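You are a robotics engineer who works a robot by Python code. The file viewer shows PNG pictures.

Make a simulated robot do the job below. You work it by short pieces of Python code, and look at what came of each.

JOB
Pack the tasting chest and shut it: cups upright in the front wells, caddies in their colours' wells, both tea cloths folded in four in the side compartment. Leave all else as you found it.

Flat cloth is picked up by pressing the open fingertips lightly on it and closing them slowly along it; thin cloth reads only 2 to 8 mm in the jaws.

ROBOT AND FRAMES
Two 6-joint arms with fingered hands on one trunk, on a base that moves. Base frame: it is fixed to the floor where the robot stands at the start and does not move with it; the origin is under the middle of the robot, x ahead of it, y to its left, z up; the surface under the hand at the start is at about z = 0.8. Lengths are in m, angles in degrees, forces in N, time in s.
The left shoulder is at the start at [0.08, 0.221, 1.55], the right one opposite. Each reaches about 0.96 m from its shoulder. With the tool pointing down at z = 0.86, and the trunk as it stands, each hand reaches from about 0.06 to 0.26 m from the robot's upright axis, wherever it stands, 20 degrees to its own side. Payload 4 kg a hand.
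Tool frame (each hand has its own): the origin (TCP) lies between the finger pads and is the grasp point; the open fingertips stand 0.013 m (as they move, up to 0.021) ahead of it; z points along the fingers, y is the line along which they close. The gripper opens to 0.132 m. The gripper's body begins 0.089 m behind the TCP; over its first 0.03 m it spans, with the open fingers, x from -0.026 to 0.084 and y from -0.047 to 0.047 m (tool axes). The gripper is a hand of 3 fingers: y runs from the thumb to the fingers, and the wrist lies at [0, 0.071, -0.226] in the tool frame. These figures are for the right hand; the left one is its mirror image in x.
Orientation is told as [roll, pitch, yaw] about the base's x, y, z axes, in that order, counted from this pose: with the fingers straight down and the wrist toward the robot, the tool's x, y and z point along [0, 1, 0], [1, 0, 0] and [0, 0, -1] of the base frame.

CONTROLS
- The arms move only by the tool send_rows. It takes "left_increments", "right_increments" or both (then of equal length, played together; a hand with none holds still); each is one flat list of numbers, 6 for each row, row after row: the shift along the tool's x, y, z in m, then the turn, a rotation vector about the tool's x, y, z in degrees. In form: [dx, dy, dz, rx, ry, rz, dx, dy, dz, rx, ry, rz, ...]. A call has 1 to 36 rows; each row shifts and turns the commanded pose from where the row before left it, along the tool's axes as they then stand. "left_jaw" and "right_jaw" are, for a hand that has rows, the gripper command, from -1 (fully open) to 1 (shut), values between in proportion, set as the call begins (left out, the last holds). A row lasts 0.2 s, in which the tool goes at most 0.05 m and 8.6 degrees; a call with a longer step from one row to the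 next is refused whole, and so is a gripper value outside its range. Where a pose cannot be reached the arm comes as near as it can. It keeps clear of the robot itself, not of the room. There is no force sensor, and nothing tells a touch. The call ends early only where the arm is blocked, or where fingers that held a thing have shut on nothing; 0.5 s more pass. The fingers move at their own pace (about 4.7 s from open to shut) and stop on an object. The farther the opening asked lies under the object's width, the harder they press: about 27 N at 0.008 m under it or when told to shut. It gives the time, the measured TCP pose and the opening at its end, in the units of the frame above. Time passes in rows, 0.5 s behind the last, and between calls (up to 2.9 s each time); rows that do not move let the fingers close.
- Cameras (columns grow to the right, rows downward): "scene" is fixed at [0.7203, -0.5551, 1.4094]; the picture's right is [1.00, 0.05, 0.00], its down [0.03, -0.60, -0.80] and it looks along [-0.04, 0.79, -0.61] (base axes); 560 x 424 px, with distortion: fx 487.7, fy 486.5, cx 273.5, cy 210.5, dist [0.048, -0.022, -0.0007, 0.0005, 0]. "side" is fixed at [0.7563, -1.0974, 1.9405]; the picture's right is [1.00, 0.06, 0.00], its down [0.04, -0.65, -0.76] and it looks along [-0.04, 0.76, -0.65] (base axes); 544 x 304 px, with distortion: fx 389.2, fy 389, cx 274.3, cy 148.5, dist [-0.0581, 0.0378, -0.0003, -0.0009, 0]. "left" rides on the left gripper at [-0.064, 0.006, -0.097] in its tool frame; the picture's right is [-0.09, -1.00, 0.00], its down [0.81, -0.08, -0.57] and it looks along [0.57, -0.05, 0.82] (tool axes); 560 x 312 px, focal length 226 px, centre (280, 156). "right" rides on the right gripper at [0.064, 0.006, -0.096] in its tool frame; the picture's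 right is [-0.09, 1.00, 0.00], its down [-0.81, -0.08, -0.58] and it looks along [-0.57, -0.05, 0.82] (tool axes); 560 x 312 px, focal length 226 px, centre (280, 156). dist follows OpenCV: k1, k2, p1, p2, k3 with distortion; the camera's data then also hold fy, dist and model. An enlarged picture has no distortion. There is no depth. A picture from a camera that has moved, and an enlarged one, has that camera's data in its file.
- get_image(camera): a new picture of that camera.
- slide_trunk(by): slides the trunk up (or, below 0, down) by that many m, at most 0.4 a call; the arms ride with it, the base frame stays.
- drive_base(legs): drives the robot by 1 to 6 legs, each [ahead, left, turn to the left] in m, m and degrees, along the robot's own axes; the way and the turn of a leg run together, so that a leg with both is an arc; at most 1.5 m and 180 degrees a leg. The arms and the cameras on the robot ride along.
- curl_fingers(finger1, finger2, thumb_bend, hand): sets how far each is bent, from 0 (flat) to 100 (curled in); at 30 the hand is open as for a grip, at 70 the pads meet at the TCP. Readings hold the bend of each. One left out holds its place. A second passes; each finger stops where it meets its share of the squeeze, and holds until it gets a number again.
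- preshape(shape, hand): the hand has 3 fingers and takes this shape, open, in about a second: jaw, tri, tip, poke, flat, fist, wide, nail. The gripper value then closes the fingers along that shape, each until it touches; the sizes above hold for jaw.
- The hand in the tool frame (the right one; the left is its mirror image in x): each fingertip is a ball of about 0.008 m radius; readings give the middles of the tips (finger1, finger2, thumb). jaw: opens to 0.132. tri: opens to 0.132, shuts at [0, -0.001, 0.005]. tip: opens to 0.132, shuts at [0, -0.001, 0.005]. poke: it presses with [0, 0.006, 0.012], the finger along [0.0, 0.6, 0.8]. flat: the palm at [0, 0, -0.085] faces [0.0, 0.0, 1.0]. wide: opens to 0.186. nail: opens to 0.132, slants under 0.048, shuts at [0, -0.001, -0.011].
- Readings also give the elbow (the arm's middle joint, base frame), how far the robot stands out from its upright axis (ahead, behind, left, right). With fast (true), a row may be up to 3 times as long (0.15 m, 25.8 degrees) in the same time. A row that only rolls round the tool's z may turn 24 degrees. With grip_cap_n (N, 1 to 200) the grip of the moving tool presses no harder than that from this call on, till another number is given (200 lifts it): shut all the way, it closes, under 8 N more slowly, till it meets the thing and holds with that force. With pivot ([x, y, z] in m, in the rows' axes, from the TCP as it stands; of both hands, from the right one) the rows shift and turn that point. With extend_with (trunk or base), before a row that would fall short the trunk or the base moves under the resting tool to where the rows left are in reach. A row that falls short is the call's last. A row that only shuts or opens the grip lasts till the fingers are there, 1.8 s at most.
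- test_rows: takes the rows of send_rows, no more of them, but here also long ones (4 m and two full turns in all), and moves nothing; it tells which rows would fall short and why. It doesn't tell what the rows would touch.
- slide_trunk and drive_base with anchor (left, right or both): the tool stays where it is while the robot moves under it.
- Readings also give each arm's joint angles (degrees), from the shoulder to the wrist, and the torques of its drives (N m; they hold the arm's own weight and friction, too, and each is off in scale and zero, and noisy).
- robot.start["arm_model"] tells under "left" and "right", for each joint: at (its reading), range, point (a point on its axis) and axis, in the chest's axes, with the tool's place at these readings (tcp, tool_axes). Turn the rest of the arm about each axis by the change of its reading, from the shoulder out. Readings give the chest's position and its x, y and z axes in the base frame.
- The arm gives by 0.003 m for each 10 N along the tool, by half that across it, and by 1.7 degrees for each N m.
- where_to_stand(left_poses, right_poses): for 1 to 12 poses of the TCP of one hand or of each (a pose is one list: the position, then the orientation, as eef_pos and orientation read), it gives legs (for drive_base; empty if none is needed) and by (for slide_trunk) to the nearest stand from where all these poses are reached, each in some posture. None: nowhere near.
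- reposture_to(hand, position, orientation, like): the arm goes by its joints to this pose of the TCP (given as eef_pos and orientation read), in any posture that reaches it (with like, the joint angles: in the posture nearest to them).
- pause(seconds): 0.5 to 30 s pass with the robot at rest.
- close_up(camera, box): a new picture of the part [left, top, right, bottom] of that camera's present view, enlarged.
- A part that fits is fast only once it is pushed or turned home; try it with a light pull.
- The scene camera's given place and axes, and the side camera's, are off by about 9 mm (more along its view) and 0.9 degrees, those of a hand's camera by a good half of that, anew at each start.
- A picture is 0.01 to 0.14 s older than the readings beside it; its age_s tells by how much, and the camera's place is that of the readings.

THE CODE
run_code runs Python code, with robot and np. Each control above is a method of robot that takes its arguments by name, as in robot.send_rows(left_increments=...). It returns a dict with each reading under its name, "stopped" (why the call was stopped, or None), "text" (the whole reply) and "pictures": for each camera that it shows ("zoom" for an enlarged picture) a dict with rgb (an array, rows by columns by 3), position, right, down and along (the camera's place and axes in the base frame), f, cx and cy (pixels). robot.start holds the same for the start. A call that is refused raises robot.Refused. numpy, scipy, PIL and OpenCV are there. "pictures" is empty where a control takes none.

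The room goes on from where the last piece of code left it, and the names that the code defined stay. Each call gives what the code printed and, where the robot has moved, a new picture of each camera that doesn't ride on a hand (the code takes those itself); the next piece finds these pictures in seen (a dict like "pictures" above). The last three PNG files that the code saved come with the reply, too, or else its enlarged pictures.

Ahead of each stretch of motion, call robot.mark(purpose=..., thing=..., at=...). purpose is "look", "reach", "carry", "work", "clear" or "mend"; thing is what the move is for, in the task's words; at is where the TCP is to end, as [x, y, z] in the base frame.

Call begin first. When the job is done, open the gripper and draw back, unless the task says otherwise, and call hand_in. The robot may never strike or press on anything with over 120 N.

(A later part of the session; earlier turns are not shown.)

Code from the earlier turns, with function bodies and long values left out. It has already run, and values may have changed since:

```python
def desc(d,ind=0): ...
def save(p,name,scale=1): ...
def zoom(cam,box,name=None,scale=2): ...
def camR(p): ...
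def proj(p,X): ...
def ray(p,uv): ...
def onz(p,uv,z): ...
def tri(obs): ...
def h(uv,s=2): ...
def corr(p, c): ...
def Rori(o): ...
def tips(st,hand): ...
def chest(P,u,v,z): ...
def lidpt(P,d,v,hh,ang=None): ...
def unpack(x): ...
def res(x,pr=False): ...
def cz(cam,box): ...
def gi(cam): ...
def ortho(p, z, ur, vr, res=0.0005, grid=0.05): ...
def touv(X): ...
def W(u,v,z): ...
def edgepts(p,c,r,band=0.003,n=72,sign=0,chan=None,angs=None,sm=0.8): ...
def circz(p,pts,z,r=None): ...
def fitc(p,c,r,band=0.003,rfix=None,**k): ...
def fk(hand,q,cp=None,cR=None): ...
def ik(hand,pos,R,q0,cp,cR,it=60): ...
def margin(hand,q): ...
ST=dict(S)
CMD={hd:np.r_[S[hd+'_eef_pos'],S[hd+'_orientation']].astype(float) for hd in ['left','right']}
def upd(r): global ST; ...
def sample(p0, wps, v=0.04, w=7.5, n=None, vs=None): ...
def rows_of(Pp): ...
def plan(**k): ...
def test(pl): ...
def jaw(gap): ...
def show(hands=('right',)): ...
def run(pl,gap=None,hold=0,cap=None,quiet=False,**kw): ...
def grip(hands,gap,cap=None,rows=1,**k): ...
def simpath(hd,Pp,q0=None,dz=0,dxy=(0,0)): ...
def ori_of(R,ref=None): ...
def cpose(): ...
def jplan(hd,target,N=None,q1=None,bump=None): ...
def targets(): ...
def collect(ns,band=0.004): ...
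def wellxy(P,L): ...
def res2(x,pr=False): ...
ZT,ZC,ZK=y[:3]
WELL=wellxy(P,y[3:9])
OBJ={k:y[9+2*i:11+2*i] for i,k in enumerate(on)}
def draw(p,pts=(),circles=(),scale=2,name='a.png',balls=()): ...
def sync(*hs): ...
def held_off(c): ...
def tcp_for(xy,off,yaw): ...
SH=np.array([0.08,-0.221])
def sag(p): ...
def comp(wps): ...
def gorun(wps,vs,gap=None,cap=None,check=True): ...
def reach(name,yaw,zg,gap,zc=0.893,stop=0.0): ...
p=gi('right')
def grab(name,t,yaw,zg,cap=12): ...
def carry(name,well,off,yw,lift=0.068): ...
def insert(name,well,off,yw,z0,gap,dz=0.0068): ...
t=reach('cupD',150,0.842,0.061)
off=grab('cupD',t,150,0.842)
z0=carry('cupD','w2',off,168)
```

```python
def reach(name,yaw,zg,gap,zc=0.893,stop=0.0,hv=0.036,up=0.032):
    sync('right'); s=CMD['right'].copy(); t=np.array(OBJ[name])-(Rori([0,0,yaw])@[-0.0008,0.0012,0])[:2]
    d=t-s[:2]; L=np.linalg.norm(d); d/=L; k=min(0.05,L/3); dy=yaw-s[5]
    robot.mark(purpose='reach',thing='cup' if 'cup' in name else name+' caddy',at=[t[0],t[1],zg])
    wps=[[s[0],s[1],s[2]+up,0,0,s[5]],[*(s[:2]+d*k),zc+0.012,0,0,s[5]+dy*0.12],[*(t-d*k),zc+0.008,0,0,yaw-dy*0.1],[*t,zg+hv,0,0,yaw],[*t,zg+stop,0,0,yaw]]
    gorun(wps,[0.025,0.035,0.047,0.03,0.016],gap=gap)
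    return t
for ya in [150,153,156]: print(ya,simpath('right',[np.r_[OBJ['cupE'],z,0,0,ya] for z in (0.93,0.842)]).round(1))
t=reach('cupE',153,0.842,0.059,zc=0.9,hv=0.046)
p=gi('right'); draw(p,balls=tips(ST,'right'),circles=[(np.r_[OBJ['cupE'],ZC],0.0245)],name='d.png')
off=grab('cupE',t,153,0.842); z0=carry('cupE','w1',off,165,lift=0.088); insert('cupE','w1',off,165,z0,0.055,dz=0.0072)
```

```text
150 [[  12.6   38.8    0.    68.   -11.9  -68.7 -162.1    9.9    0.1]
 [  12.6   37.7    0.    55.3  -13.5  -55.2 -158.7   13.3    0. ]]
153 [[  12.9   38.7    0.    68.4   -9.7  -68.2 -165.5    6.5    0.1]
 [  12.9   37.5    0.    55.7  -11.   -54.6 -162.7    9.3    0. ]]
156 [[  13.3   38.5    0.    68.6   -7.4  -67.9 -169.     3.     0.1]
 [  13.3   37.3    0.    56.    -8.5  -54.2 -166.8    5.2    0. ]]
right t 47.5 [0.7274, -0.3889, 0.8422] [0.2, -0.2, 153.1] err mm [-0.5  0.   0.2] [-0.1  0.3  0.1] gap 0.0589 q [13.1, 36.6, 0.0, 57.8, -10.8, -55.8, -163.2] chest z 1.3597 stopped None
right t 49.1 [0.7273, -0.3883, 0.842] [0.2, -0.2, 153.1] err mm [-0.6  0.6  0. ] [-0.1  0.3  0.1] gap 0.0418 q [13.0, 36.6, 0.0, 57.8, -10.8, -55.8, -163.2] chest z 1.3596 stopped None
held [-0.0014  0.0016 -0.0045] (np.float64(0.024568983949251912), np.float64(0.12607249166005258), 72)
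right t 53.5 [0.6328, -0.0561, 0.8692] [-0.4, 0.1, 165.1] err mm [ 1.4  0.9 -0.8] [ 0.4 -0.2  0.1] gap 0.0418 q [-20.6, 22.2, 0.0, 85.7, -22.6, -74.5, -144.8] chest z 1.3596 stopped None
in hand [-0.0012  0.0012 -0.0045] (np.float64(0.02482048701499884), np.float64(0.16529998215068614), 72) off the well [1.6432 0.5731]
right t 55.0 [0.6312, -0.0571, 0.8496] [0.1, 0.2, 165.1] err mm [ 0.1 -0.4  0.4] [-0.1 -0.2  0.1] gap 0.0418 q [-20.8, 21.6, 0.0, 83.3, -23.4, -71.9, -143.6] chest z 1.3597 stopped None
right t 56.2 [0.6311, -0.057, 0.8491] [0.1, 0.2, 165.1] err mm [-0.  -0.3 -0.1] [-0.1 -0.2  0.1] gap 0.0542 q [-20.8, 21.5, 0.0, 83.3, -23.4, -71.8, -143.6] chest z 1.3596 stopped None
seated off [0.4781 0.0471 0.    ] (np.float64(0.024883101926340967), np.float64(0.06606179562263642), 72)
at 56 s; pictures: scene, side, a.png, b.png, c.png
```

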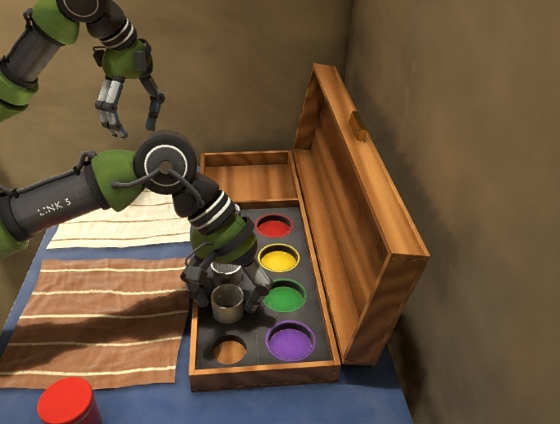

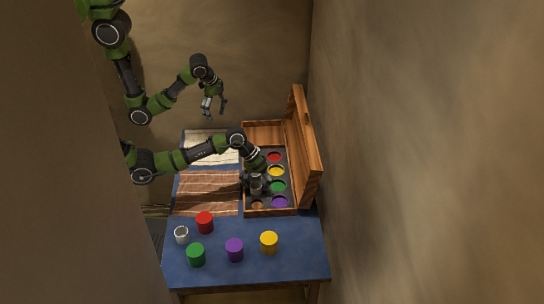

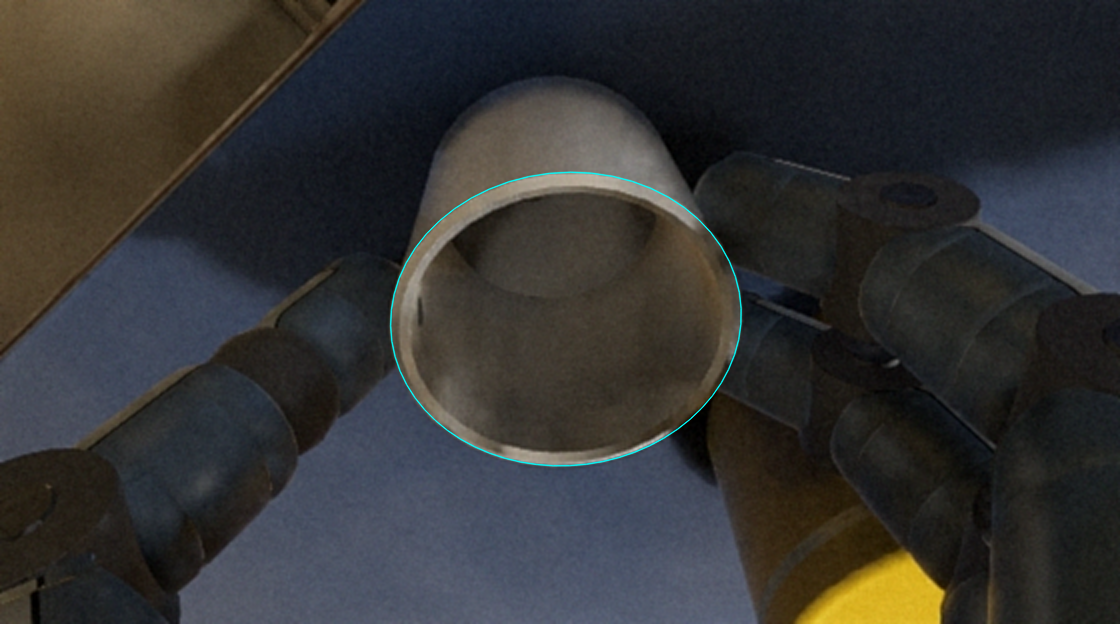

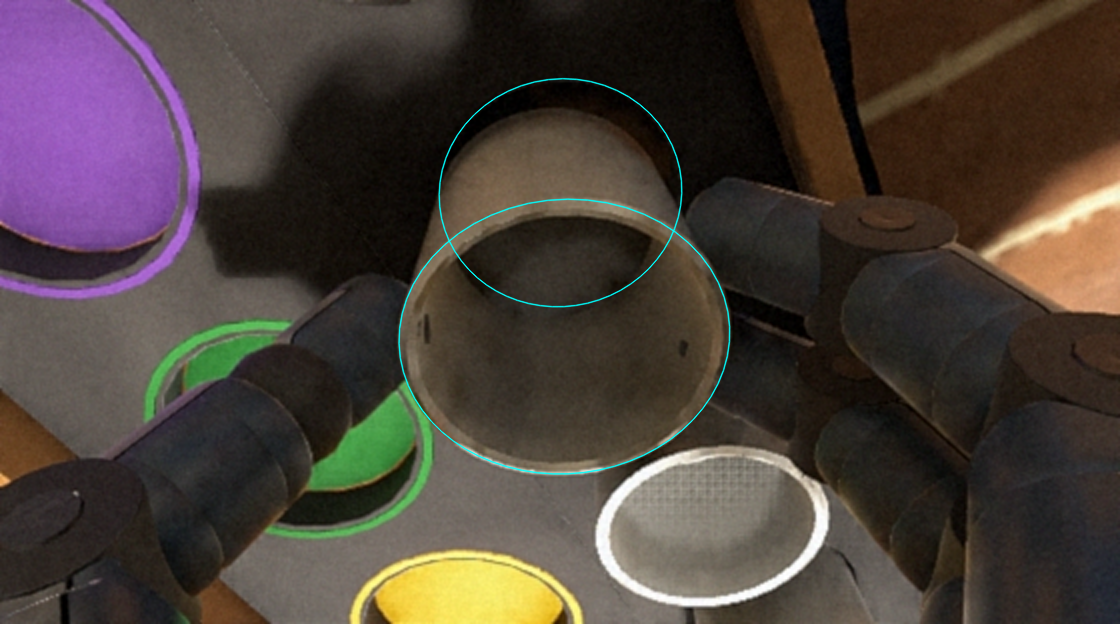

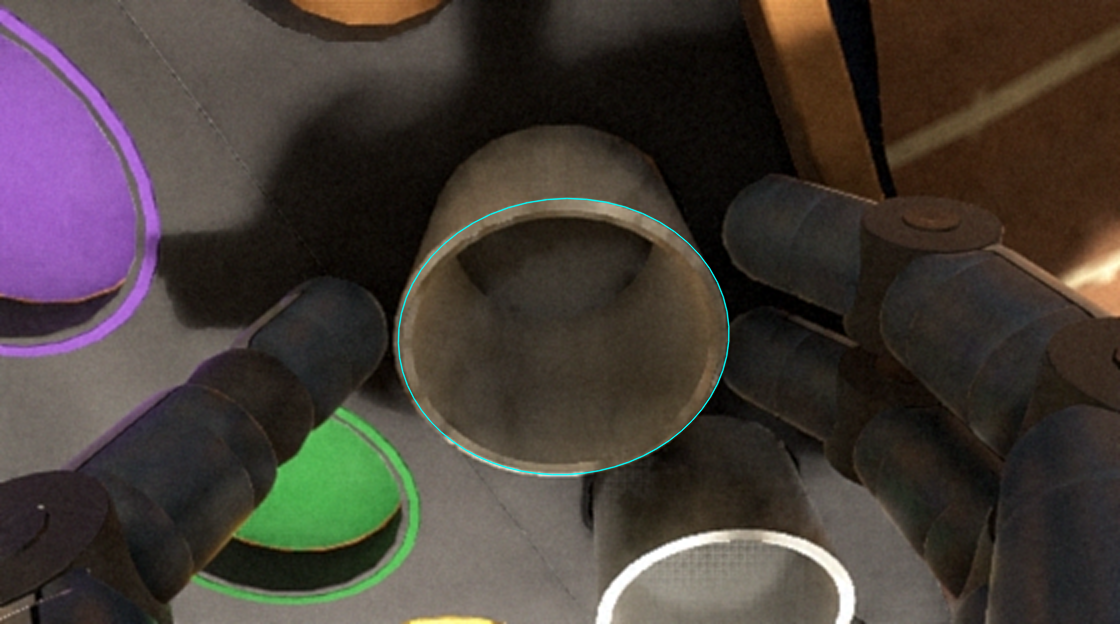

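```python
for ya in [140,150,155]: print(ya,simpath('right',[np.r_[OBJ['cupA'],z,0,0,ya] for z in (0.93,0.842)]).round(1))
sync('right'); tt=test(plan(right=[[0.55,-0.15,0.91,0,0,160],[*OBJ['cupA'],0.93,0,0,150],[*OBJ['cupA'],0.842,0,0,150]])); print(tt)
if tt.startswith('every'):
    t=reach('cupA',150,0.842,0.061,zc=0.9,hv=0.046)
    off=grab('cupA',t,150,0.842); z0=carry('cupA','w0',off,165,lift=0.086); insert('cupA','w0',off,165,z0,0.055,dz=0.0072)
```

```text
140 [[   5.3  -11.7    0.   137.7  -21.5  -91.3 -152.6    9.3    0. ]
 [   5.3  -17.3    0.   126.5  -22.2  -75.7 -146.4   20.5    0. ]]
150 [[   7.7  -12.7    0.   138.5  -14.1  -88.1 -162.1    8.5    0. ]
 [   7.8  -18.3    0.   127.2  -14.9  -71.8 -157.9   14.1    0. ]]
155 [[   9.1  -13.     0.   138.8  -10.2  -87.  -167.1    4.9    0. ]
 [   9.1  -18.6    0.   127.5  -10.8  -70.4 -164.     8.     0. ]]
every row is in reach
right fingertips at the last pose, as now bent (base frame): [[0.353, -0.282, 0.838], [0.365, -0.262, 0.838], [0.42, -0.308, 0.839]]
right t 59.8 [0.3936, -0.2915, 0.8386] [-0.1, -0.2, 149.8] err mm [ 2.6  0.3 -3.4] [ 0.2  0.1 -0.2] gap 0.0608 q [8.1, -18.4, 0.0, 127.0, -14.7, -71.4, -157.8] chest z 1.3597 stopped None
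right t 61.5 [0.3936, -0.2915, 0.8384] [-0.1, -0.2, 149.8] err mm [ 2.6  0.3 -3.6] [ 0.2  0.1 -0.2] gap 0.0406 q [8.1, -18.4, 0.0, 126.9, -14.7, -71.4, -157.8] chest z 1.3596 stopped None
held [ 0.      0.001  -0.0081] (np.float64(0.024673120910376618), np.float64(0.08953901326888385), 72)
right t 65.1 [0.6374, -0.1246, 0.8701] [0.1, 0.0, 165.0] err mm [-3.4  0.1  3.7] [-0.1  0.   0. ] gap 0.0406 q [-13.3, 20.1, 0.0, 89.1, -18.7, -73.4, -152.2] chest z 1.3597 stopped None
in hand [ 0.0003  0.0007 -0.0081] (np.float64(0.0246354442154557), np.float64(0.10229255584440905), 72) off the well [-3.1766 -0.175 ]
right t 66.6 [0.6408, -0.1247, 0.846] [0.1, 0.0, 164.9] err mm [ 0.2 -0.3  0.4] [-0.1  0.  -0.1] gap 0.0406 q [-13.2, 19.9, 0.0, 85.2, -19.0, -69.6, -150.9] chest z 1.3597 stopped None
right t 67.9 [0.6408, -0.1244, 0.8454] [0.1, 0.0, 164.9] err mm [ 0.2  0.  -0.2] [-0.1  0.  -0.1] gap 0.0542 q [-13.2, 19.9, 0.0, 85.2, -19.1, -69.6, -150.8] chest z 1.3597 stopped None
seated off [0.7251 0.1145 0.    ] (np.float64(0.0248781016624441), np.float64(0.062459346379977604), 72)
at 68 s; pictures: scene, side, a.png, b.png, c.png
```

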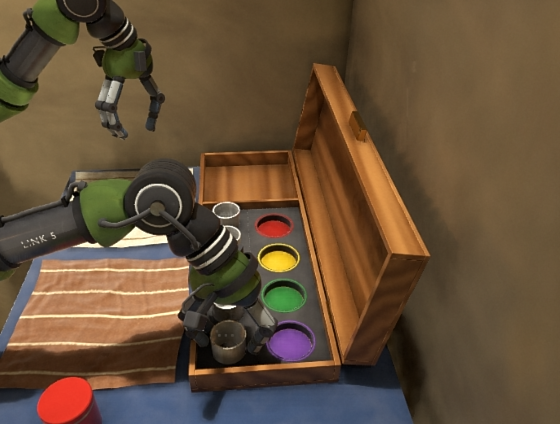

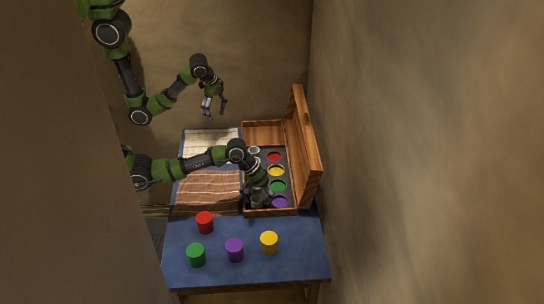

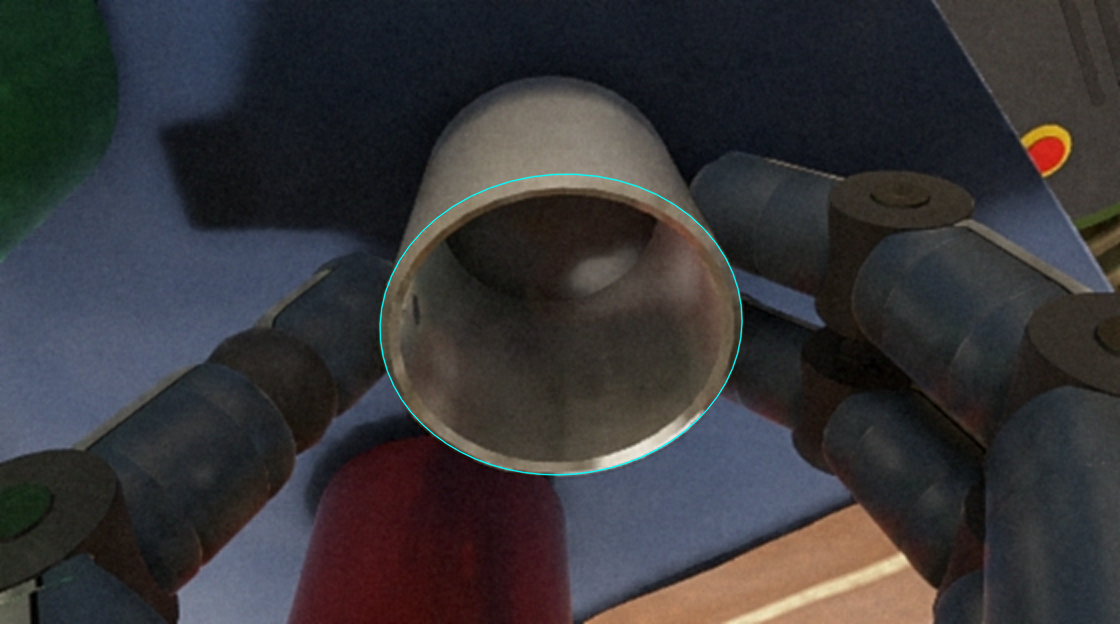

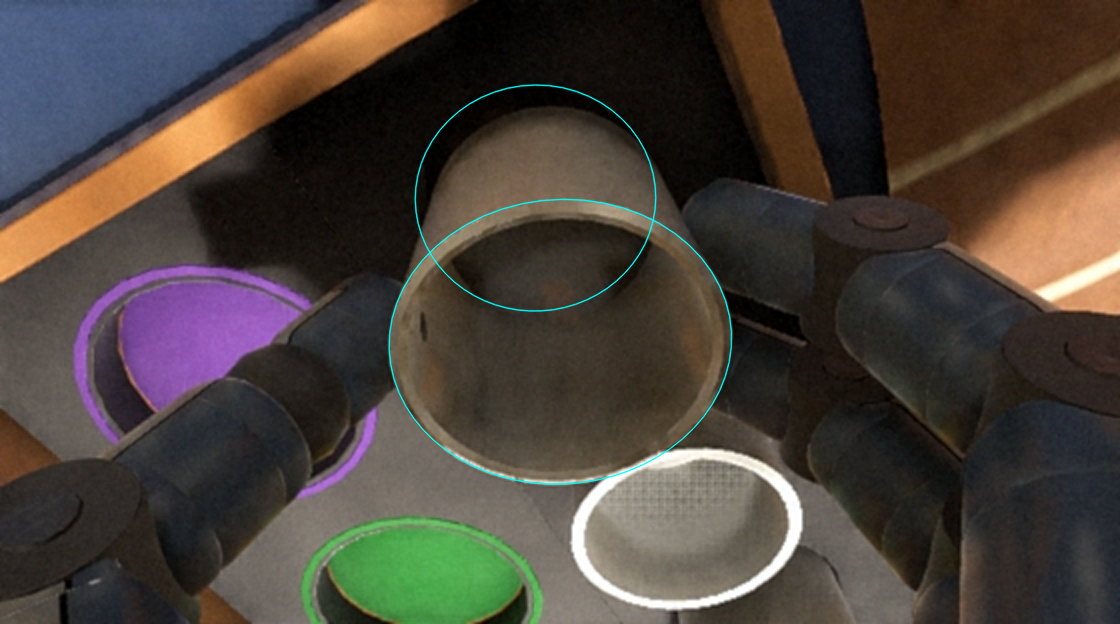

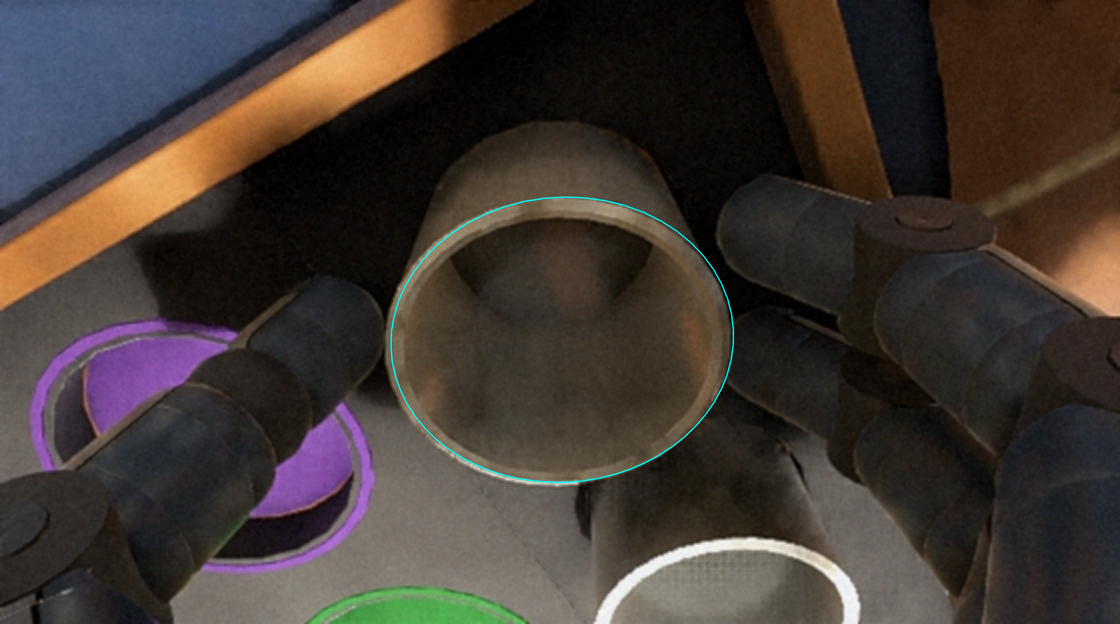

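```python
def sag(p):
    d=np.array(p[:2])-SH; r=np.linalg.norm(d); return np.array([0.003*r,0,-0.003*r])
t=reach('red',156,0.850,0.076,zc=0.9,hv=0.042,up=0.036)
off=grab('red',t,156,0.850,cap=14); z0=carry('red','wred',off,180,lift=0.083)
p=cz('right',[200,50,380,230]); Xc=np.array(ST['right_eef_pos'])+Rori(ST['right_orientation'])@off
c=fitc(p,Xc,0.03); print(held_off(c[0]),c[1:4],(c[0][:2]-WELL['wred'])*1000)
draw(p,circles=[(np.r_[WELL['wred'],ZT],0.0357),(c[0],0.03),(c[0]-[0,0,0.0606],0.03)],name='b.png')
p=cz('scene',[225,165,325,255]); draw(p,circles=[(np.r_[WELL['wred'],ZT],0.0357),(c[0],0.03),(c[0]-[0,0,0.0606],0.03)],name='c.png')
```

```text
right t 70.7 [0.4631, -0.2359, 0.8496] [0.0, -0.2, 156.0] err mm [ 0.4 -0.1 -0.4] [ 0.1  0.2 -0. ] gap 0.075 q [-2.4, -7.8, 0.0, 119.8, -17.0, -75.8, -154.9] chest z 1.3597 stopped None
right t 72.3 [0.4632, -0.236, 0.8495] [0.0, -0.2, 156.1] err mm [ 0.5 -0.2 -0.5] [0.1 0.2 0.1] gap 0.053 q [-2.4, -7.8, 0.0, 119.8, -17.0, -75.8, -154.9] chest z 1.3596 stopped None
held [-0.0009  0.0016 -0.0122] (np.float64(0.030126623003797755), np.float64(0.16623215552074438), 71)
right t 77.3 [0.6915, 0.1531, 0.879] [0.1, -0.1, 179.9] err mm [-0.3  0.1  1.5] [-0.1  0.1 -0.1] gap 0.0527 q [-34.7, 50.5, 0.0, 38.5, -26.0, -57.2, -137.1] chest z 1.3596 stopped None
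[-0.0005  0.0014 -0.0122] (np.float64(0.03007071052888647), np.float64(0.13900739094055253), 72) [-0.0575 -0.2845]
at 77 s; pictures: scene, side, a.png, b.png, c.png
```

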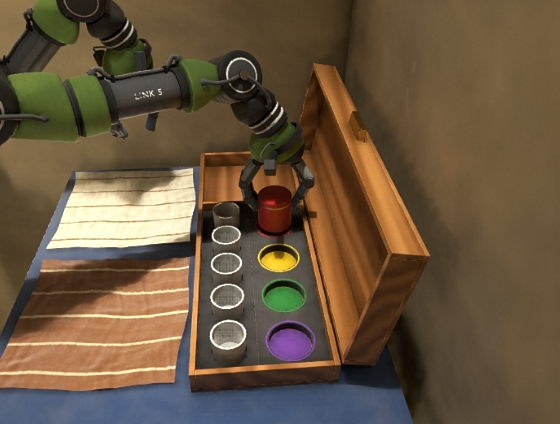

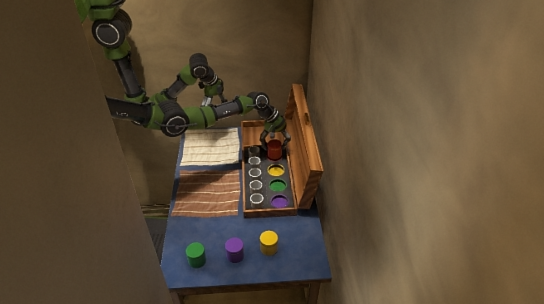

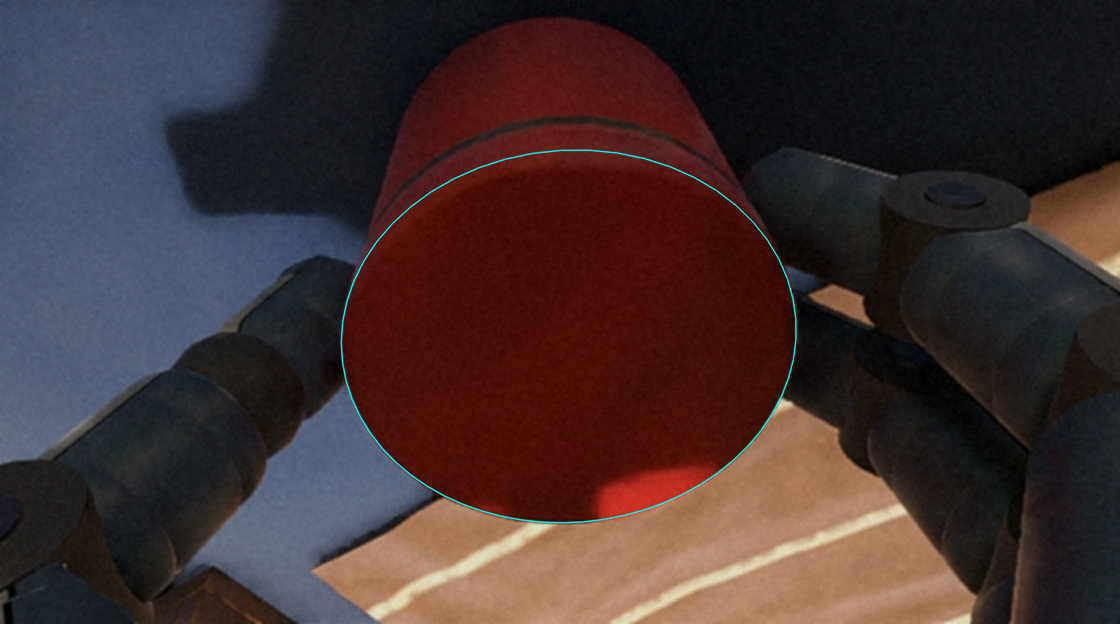

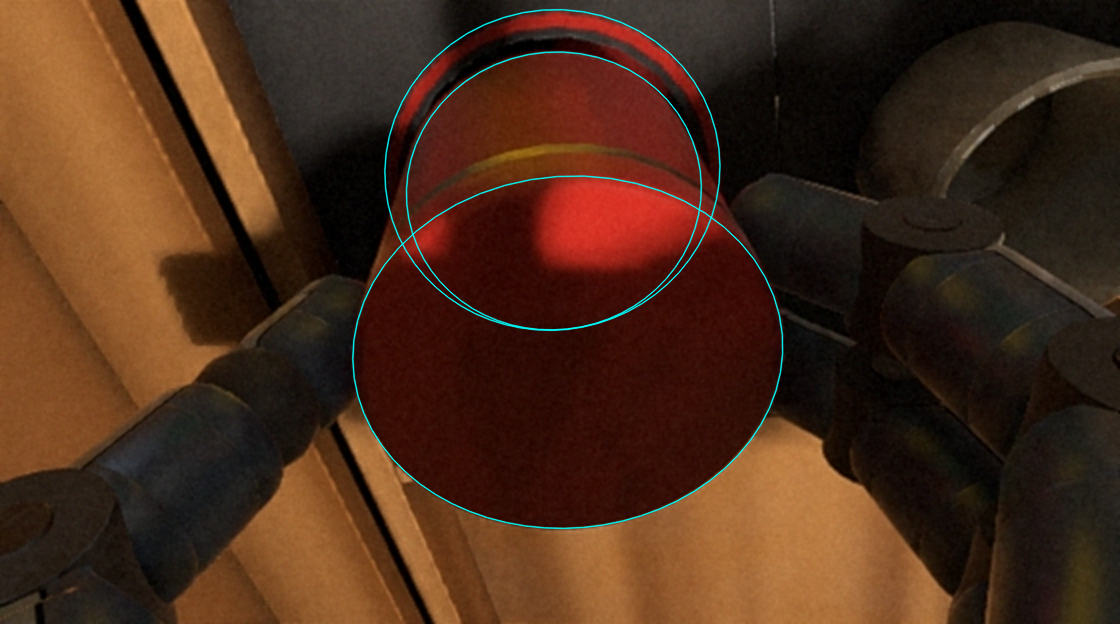

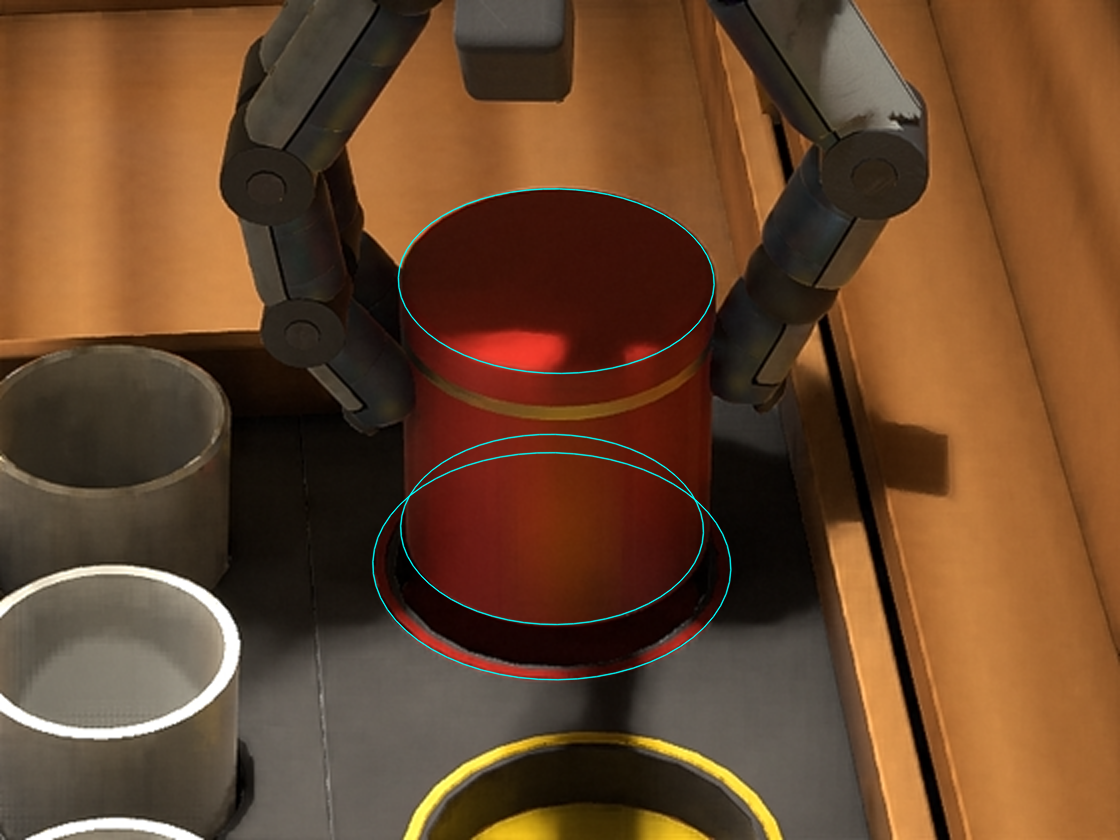

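```python
insert('red','wred',off,180,z0,0.067,dz=0.0075)
t=reach('yellow',153,0.850,0.075,zc=0.9,hv=0.042,up=0.036)
off=grab('yellow',t,153,0.850,cap=14); z0=carry('yellow','wyellow',off,176,lift=0.078); insert('yellow','wyellow',off,176,z0,0.067,dz=0.0075)
```

```text
in hand [-0.0004  0.0013 -0.0122] (np.float64(0.030097673656487713), np.float64(0.14318347165177478), 72) off the well [-0.0494 -0.3299]
right t 78.7 [0.6923, 0.1534, 0.8573] [0.1, -0.1, 179.8] err mm [ 0.7 -0.1  0.3] [-0.1  0.1 -0.2] gap 0.0527 q [-34.7, 52.4, 0.0, 31.2, -27.7, -52.4, -134.2] chest z 1.3597 stopped None
right t 79.8 [0.6916, 0.1537, 0.8569] [0.1, -0.1, 179.8] err mm [ 0.   0.2 -0.1] [-0.1  0.1 -0.2] gap 0.066 q [-34.8, 52.3, 0.0, 31.3, -27.7, -52.4, -134.1] chest z 1.3596 stopped None
seated off [1.1316 0.508  0.    ] (np.float64(0.030411736118167693), np.float64(0.13133104084838038), 72)
right t 84.3 [0.7011, -0.3099, 0.8486] [-0.5, 0.3, 153.2] err mm [ 1.9 -1.7 -1.4] [ 0.3 -0.5  0.2] gap 0.0732 q [6.0, 28.7, 0.0, 72.1, -14.4, -62.8, -156.9] chest z 1.3597 stopped None
right t 85.9 [0.7011, -0.3091, 0.8483] [-0.5, 0.3, 153.2] err mm [ 1.9 -0.9 -1.7] [ 0.3 -0.5  0.2] gap 0.0536 q [6.0, 28.6, 0.0, 72.1, -14.5, -62.8, -156.8] chest z 1.3596 stopped None
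held [-0.001   0.0019 -0.0134] (np.float64(0.030152252941364886), np.float64(0.16407258205105787), 71)
right t 89.8 [0.7037, 0.0683, 0.8752] [0.3, -0.3, 176.0] err mm [-0.2  1.5 -1.1] [-0.3  0.3  0. ] gap 0.0533 q [-28.1, 42.4, 0.0, 53.0, -22.8, -62.2, -143.3] chest z 1.3596 stopped None
in hand [-0.001   0.0019 -0.0134] (np.float64(0.0300746911838226), np.float64(0.13055450047756018), 71) off the well [-0.1309  1.6015]
right t 91.6 [0.7039, 0.0661, 0.8561] [-0.3, 0.1, 176.0] err mm [-0.  -0.7  0.3] [ 0.3 -0.1  0. ] gap 0.0533 q [-27.8, 41.8, 0.0, 50.8, -23.2, -58.9, -142.1] chest z 1.3597 stopped None
right t 92.9 [0.7036, 0.066, 0.856] [-0.2, 0.1, 176.0] err mm [-0.3 -0.8  0.2] [ 0.2 -0.1  0. ] gap 0.067 q [-27.8, 41.8, 0.0, 50.8, -23.1, -59.0, -142.1] chest z 1.3597 stopped None
seated off [-0.0113 -0.2914  0.    ] (np.float64(0.03046686339437875), np.float64(0.12746391937323331), 72)
at 93 s; pictures: scene, side, a.png, b.png, c.png
```

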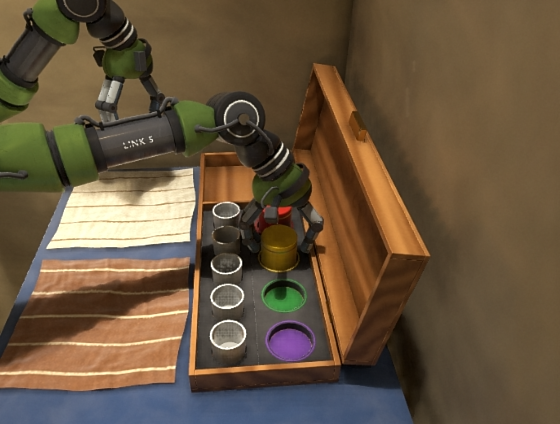

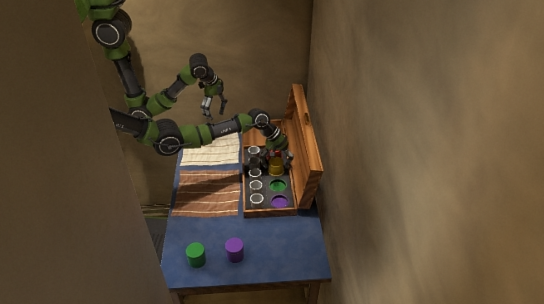

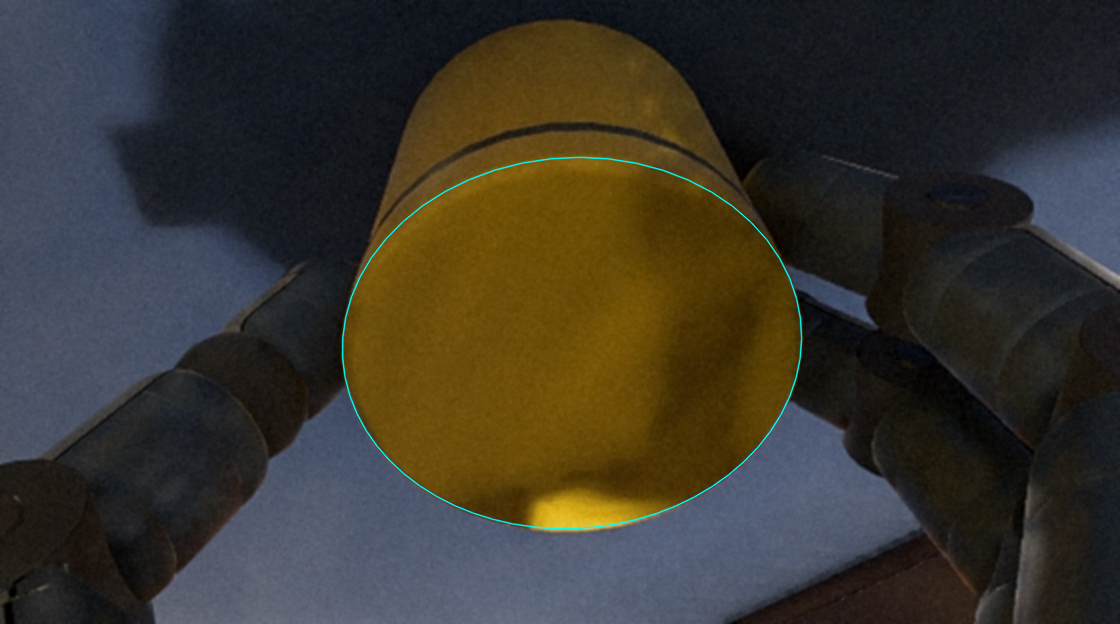

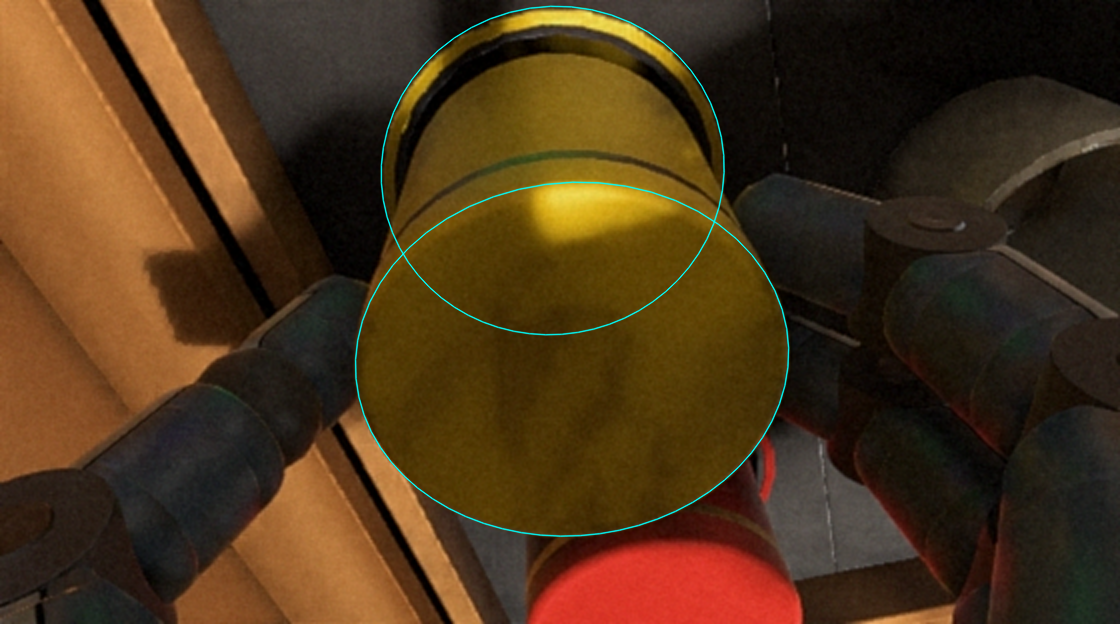

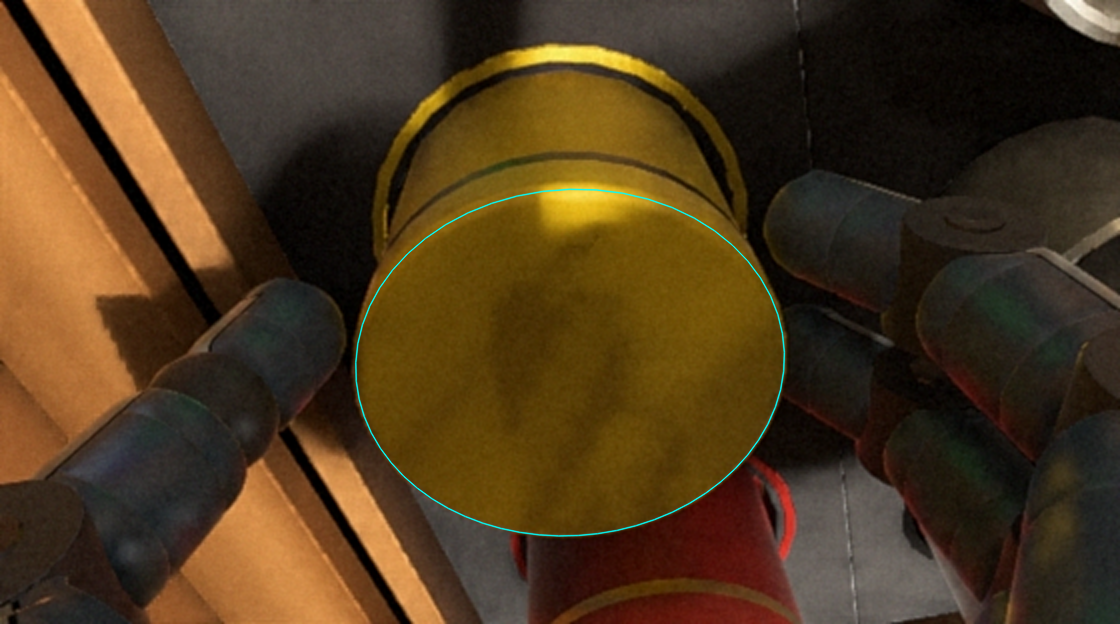

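```python
print(simpath('right',[np.r_[OBJ['green'],z,0,0,140] for z in (0.935,0.85)]).round(1))
t=reach('green',140,0.850,0.075,zc=0.9,hv=0.042,up=0.036)
off=grab('green',t,140,0.850,cap=14); z0=carry('green','wgreen',off,172,lift=0.082); insert('green','wgreen',off,172,z0,0.067,dz=0.0075)
```

```text
[[  18.     1.3    0.   125.4  -13.9  -88.9 -162.5    9.5    0.1]
 [  18.    -4.     0.   115.8  -14.5  -74.5 -158.9   13.1    0.2]]
right t 97.8 [0.4599, -0.3742, 0.8492] [0.4, 0.1, 140.0] err mm [ 1.1 -0.7 -0.8] [-0.4  0.2 -0. ] gap 0.0747 q [18.2, -4.2, 0.0, 116.1, -14.7, -74.5, -159.1] chest z 1.3597 stopped None
right t 99.4 [0.4602, -0.3741, 0.8491] [0.4, 0.1, 140.0] err mm [ 1.4 -0.6 -0.9] [-0.4  0.2 -0. ] gap 0.0527 q [18.1, -4.2, 0.0, 116.1, -14.7, -74.4, -159.1] chest z 1.3597 stopped None
held [-0.001   0.0012 -0.0126] (np.float64(0.030083140172037302), np.float64(0.20382069613436235), 71)
right t 103.7 [0.714, -0.0187, 0.8808] [-0.1, 0.3, 172.0] err mm [-1.   0.5  3.7] [ 0.1 -0.3  0. ] gap 0.0527 q [-20.7, 36.8, 0.0, 63.8, -20.0, -65.1, -148.6] chest z 1.3597 stopped None
in hand [ 0.0002 -0.0002 -0.0126] (np.float64(0.03166172578498558), np.float64(0.41381715311922596), 70) off the well [ 0.1268 -0.8791]
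Traceback (most recent call last):
  File "code28", line 4, in <module>
    off=grab('green',t,140,0.850,cap=14); z0=carry('green','wgreen',off,172,lift=0.082); insert('green','wgreen',off,172,z0,0.067,dz=0.0075)
                                                                                         ~~~~~~^^^^^^^^^^^^^^^^^^^^^^^^^^^^^^^^^^^^^^^^^^^^^
  File "code22", line 22, in insert
    assert np.linalg.norm(off2-off)<0.0015
           ^^^^^^^^^^^^^^^^^^^^^^^^^^^^^^^
AssertionError
at 104 s; pictures: scene, side, a.png, b.png
```

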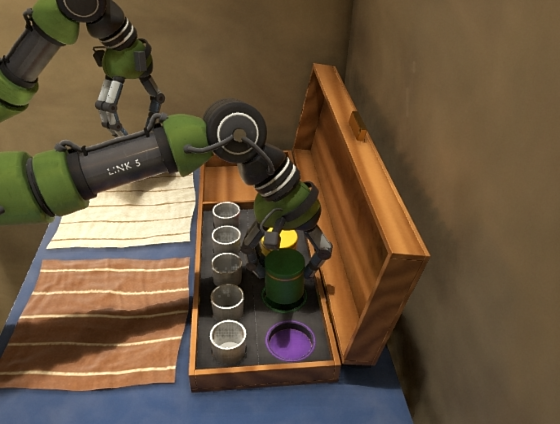

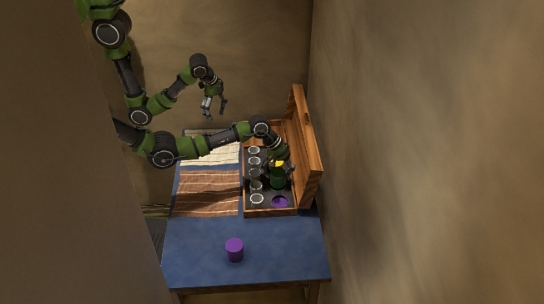

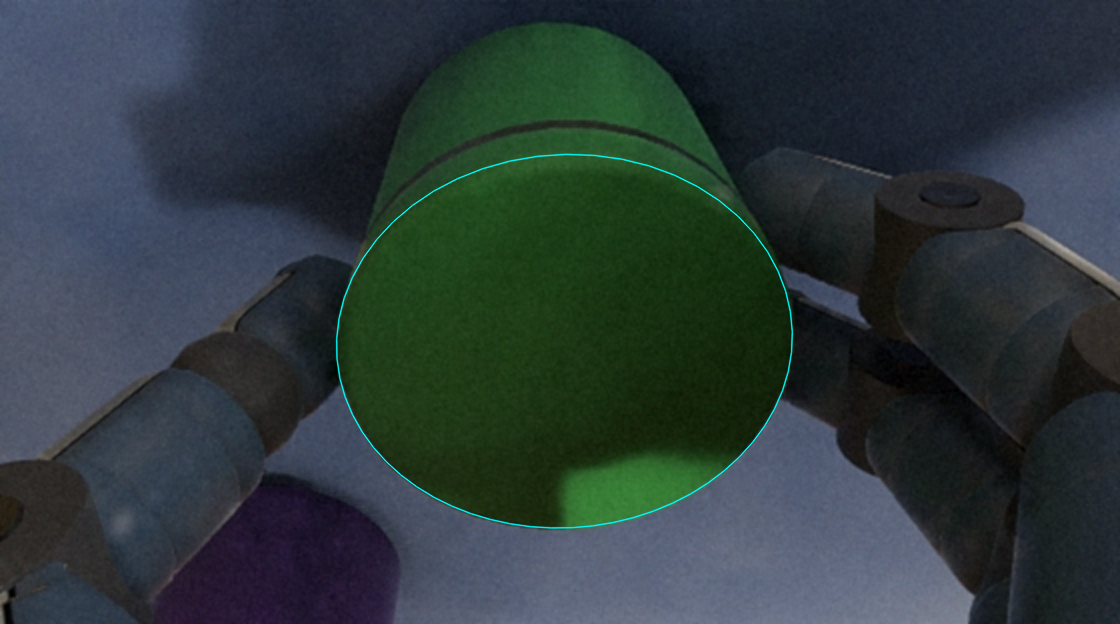

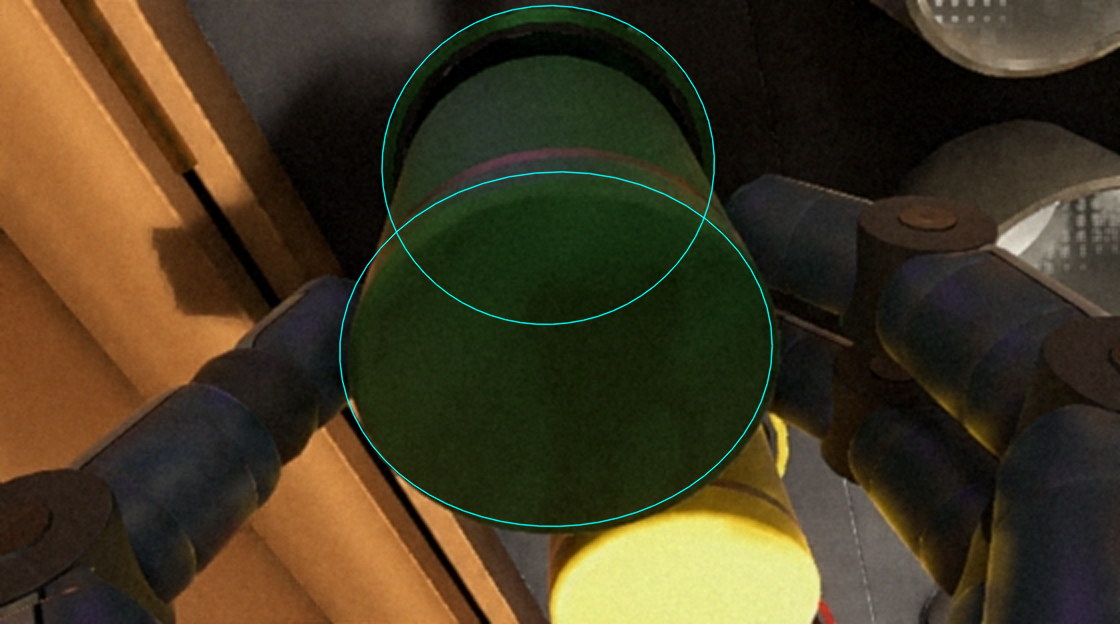

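```python
def insert(name,well,off,yw,z0,gap,dz=0.0075):
    r=0.03
    p=cz('right',[200,50,380,230]); Xc=np.array(ST['right_eef_pos'])+Rori(ST['right_orientation'])@off
    c=fitc(p,Xc,r); off2=held_off(c[0]); print('in hand',off2,c[1:4],'off the well',(Xc[:2]-WELL[well])*1000)
    draw(p,circles=[(np.r_[WELL[well],ZT],0.0357),(Xc,r)],name='b.png')
    if c[2]>0.25 or abs(c[1]-r)>0.0005: off2=off
    assert np.linalg.norm(off2-off)<0.0015
    t=tcp_for(WELL[well],off2,yw); sync('right'); 
    run(plan(right=[[*t,z0+0.023,0,0,yw],[*t,z0+dz,0,0,yw]],vs=[0.006,0.008]))
    assert abs(ST['right_eef_pos'][2]-(z0+dz))<0.003
    robot.mark(purpose='clear',thing=name+' caddy',at=[t[0],t[1],z0+0.04])
    grip(['right'],gap)
    X=np.r_[WELL[well],ZK+0.0075]; p=cz('right',[200,50,380,230]); c=fitc(p,X,r); print('seated off',(c[0]-X)*1000,c[1:4])
    draw(p,circles=[(X,r)],name='c.png')
insert('green','wgreen',off,172,z0,0.067)
t=reach('purple',150,0.850,0.075,zc=0.9,hv=0.042,up=0.036)
off=grab('purple',t,150,0.850,cap=14); z0=carry('purple','wpurple',off,168,lift=0.078); insert('purple','wpurple',off,168,z0,0.067)
```

```text
in hand [-0.0003 -0.0002 -0.0126] (np.float64(0.03128465978823031), np.float64(0.409234870558434), 72) off the well [-1.0757  0.5298]
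right t 105.0 [0.7152, -0.0191, 0.8571] [0.0, -0.2, 171.9] err mm [0.2 0.1 0.5] [ 0.   0.2 -0.1] gap 0.0527 q [-20.5, 37.3, 0.0, 59.2, -20.4, -61.7, -147.3] chest z 1.3597 stopped None
right t 107.0 [0.7144, -0.0191, 0.8571] [0.0, -0.2, 172.0] err mm [-0.6  0.1  0.5] [ 0.   0.2 -0. ] gap 0.0663 q [-20.6, 37.1, 0.0, 59.4, -20.4, -61.8, -147.3] chest z 1.3597 stopped None
seated off [ 0.2357 -0.3223  0.    ] (np.float64(0.03080504662828059), np.float64(0.608818870652712), 72)
right t 110.7 [0.5861, -0.346, 0.8479] [-0.5, -0.1, 149.9] err mm [ 0.4 -1.2 -2.1] [ 0.5 -0.2 -0.1] gap 0.0738 q [11.7, 12.0, 0.0, 96.7, -12.1, -70.5, -161.3] chest z 1.3597 stopped None
right t 112.4 [0.5862, -0.346, 0.8477] [-0.5, -0.1, 149.9] err mm [ 0.5 -1.2 -2.3] [ 0.5 -0.2 -0.1] gap 0.053 q [11.7, 12.0, 0.0, 96.7, -12.1, -70.4, -161.3] chest z 1.3596 stopped None
held [-0.0009  0.0015 -0.014 ] (np.float64(0.030980230982369635), np.float64(0.6183003119165608), 72)
Traceback (most recent call last):
  File "code29", line 18, in <module>
    off=grab('purple',t,150,0.850,cap=14); z0=carry('purple','wpurple',off,168,lift=0.078); insert('purple','wpurple',off,168,z0,0.067)
  File "code22", line 10, in grab
    assert c[2]<0.4 and abs(c[1]-r)<0.001 and np.linalg.norm(off[:2])<0.005
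           ^^^^^^^^^^^^^^^^^^^^^^^^^^^^^^^^^^^^^^^^^^^^^^^^^^^^^^^^^^^^^^^^
AssertionError
at 112 s; pictures: scene, side, b.png, c.png, a.png
```

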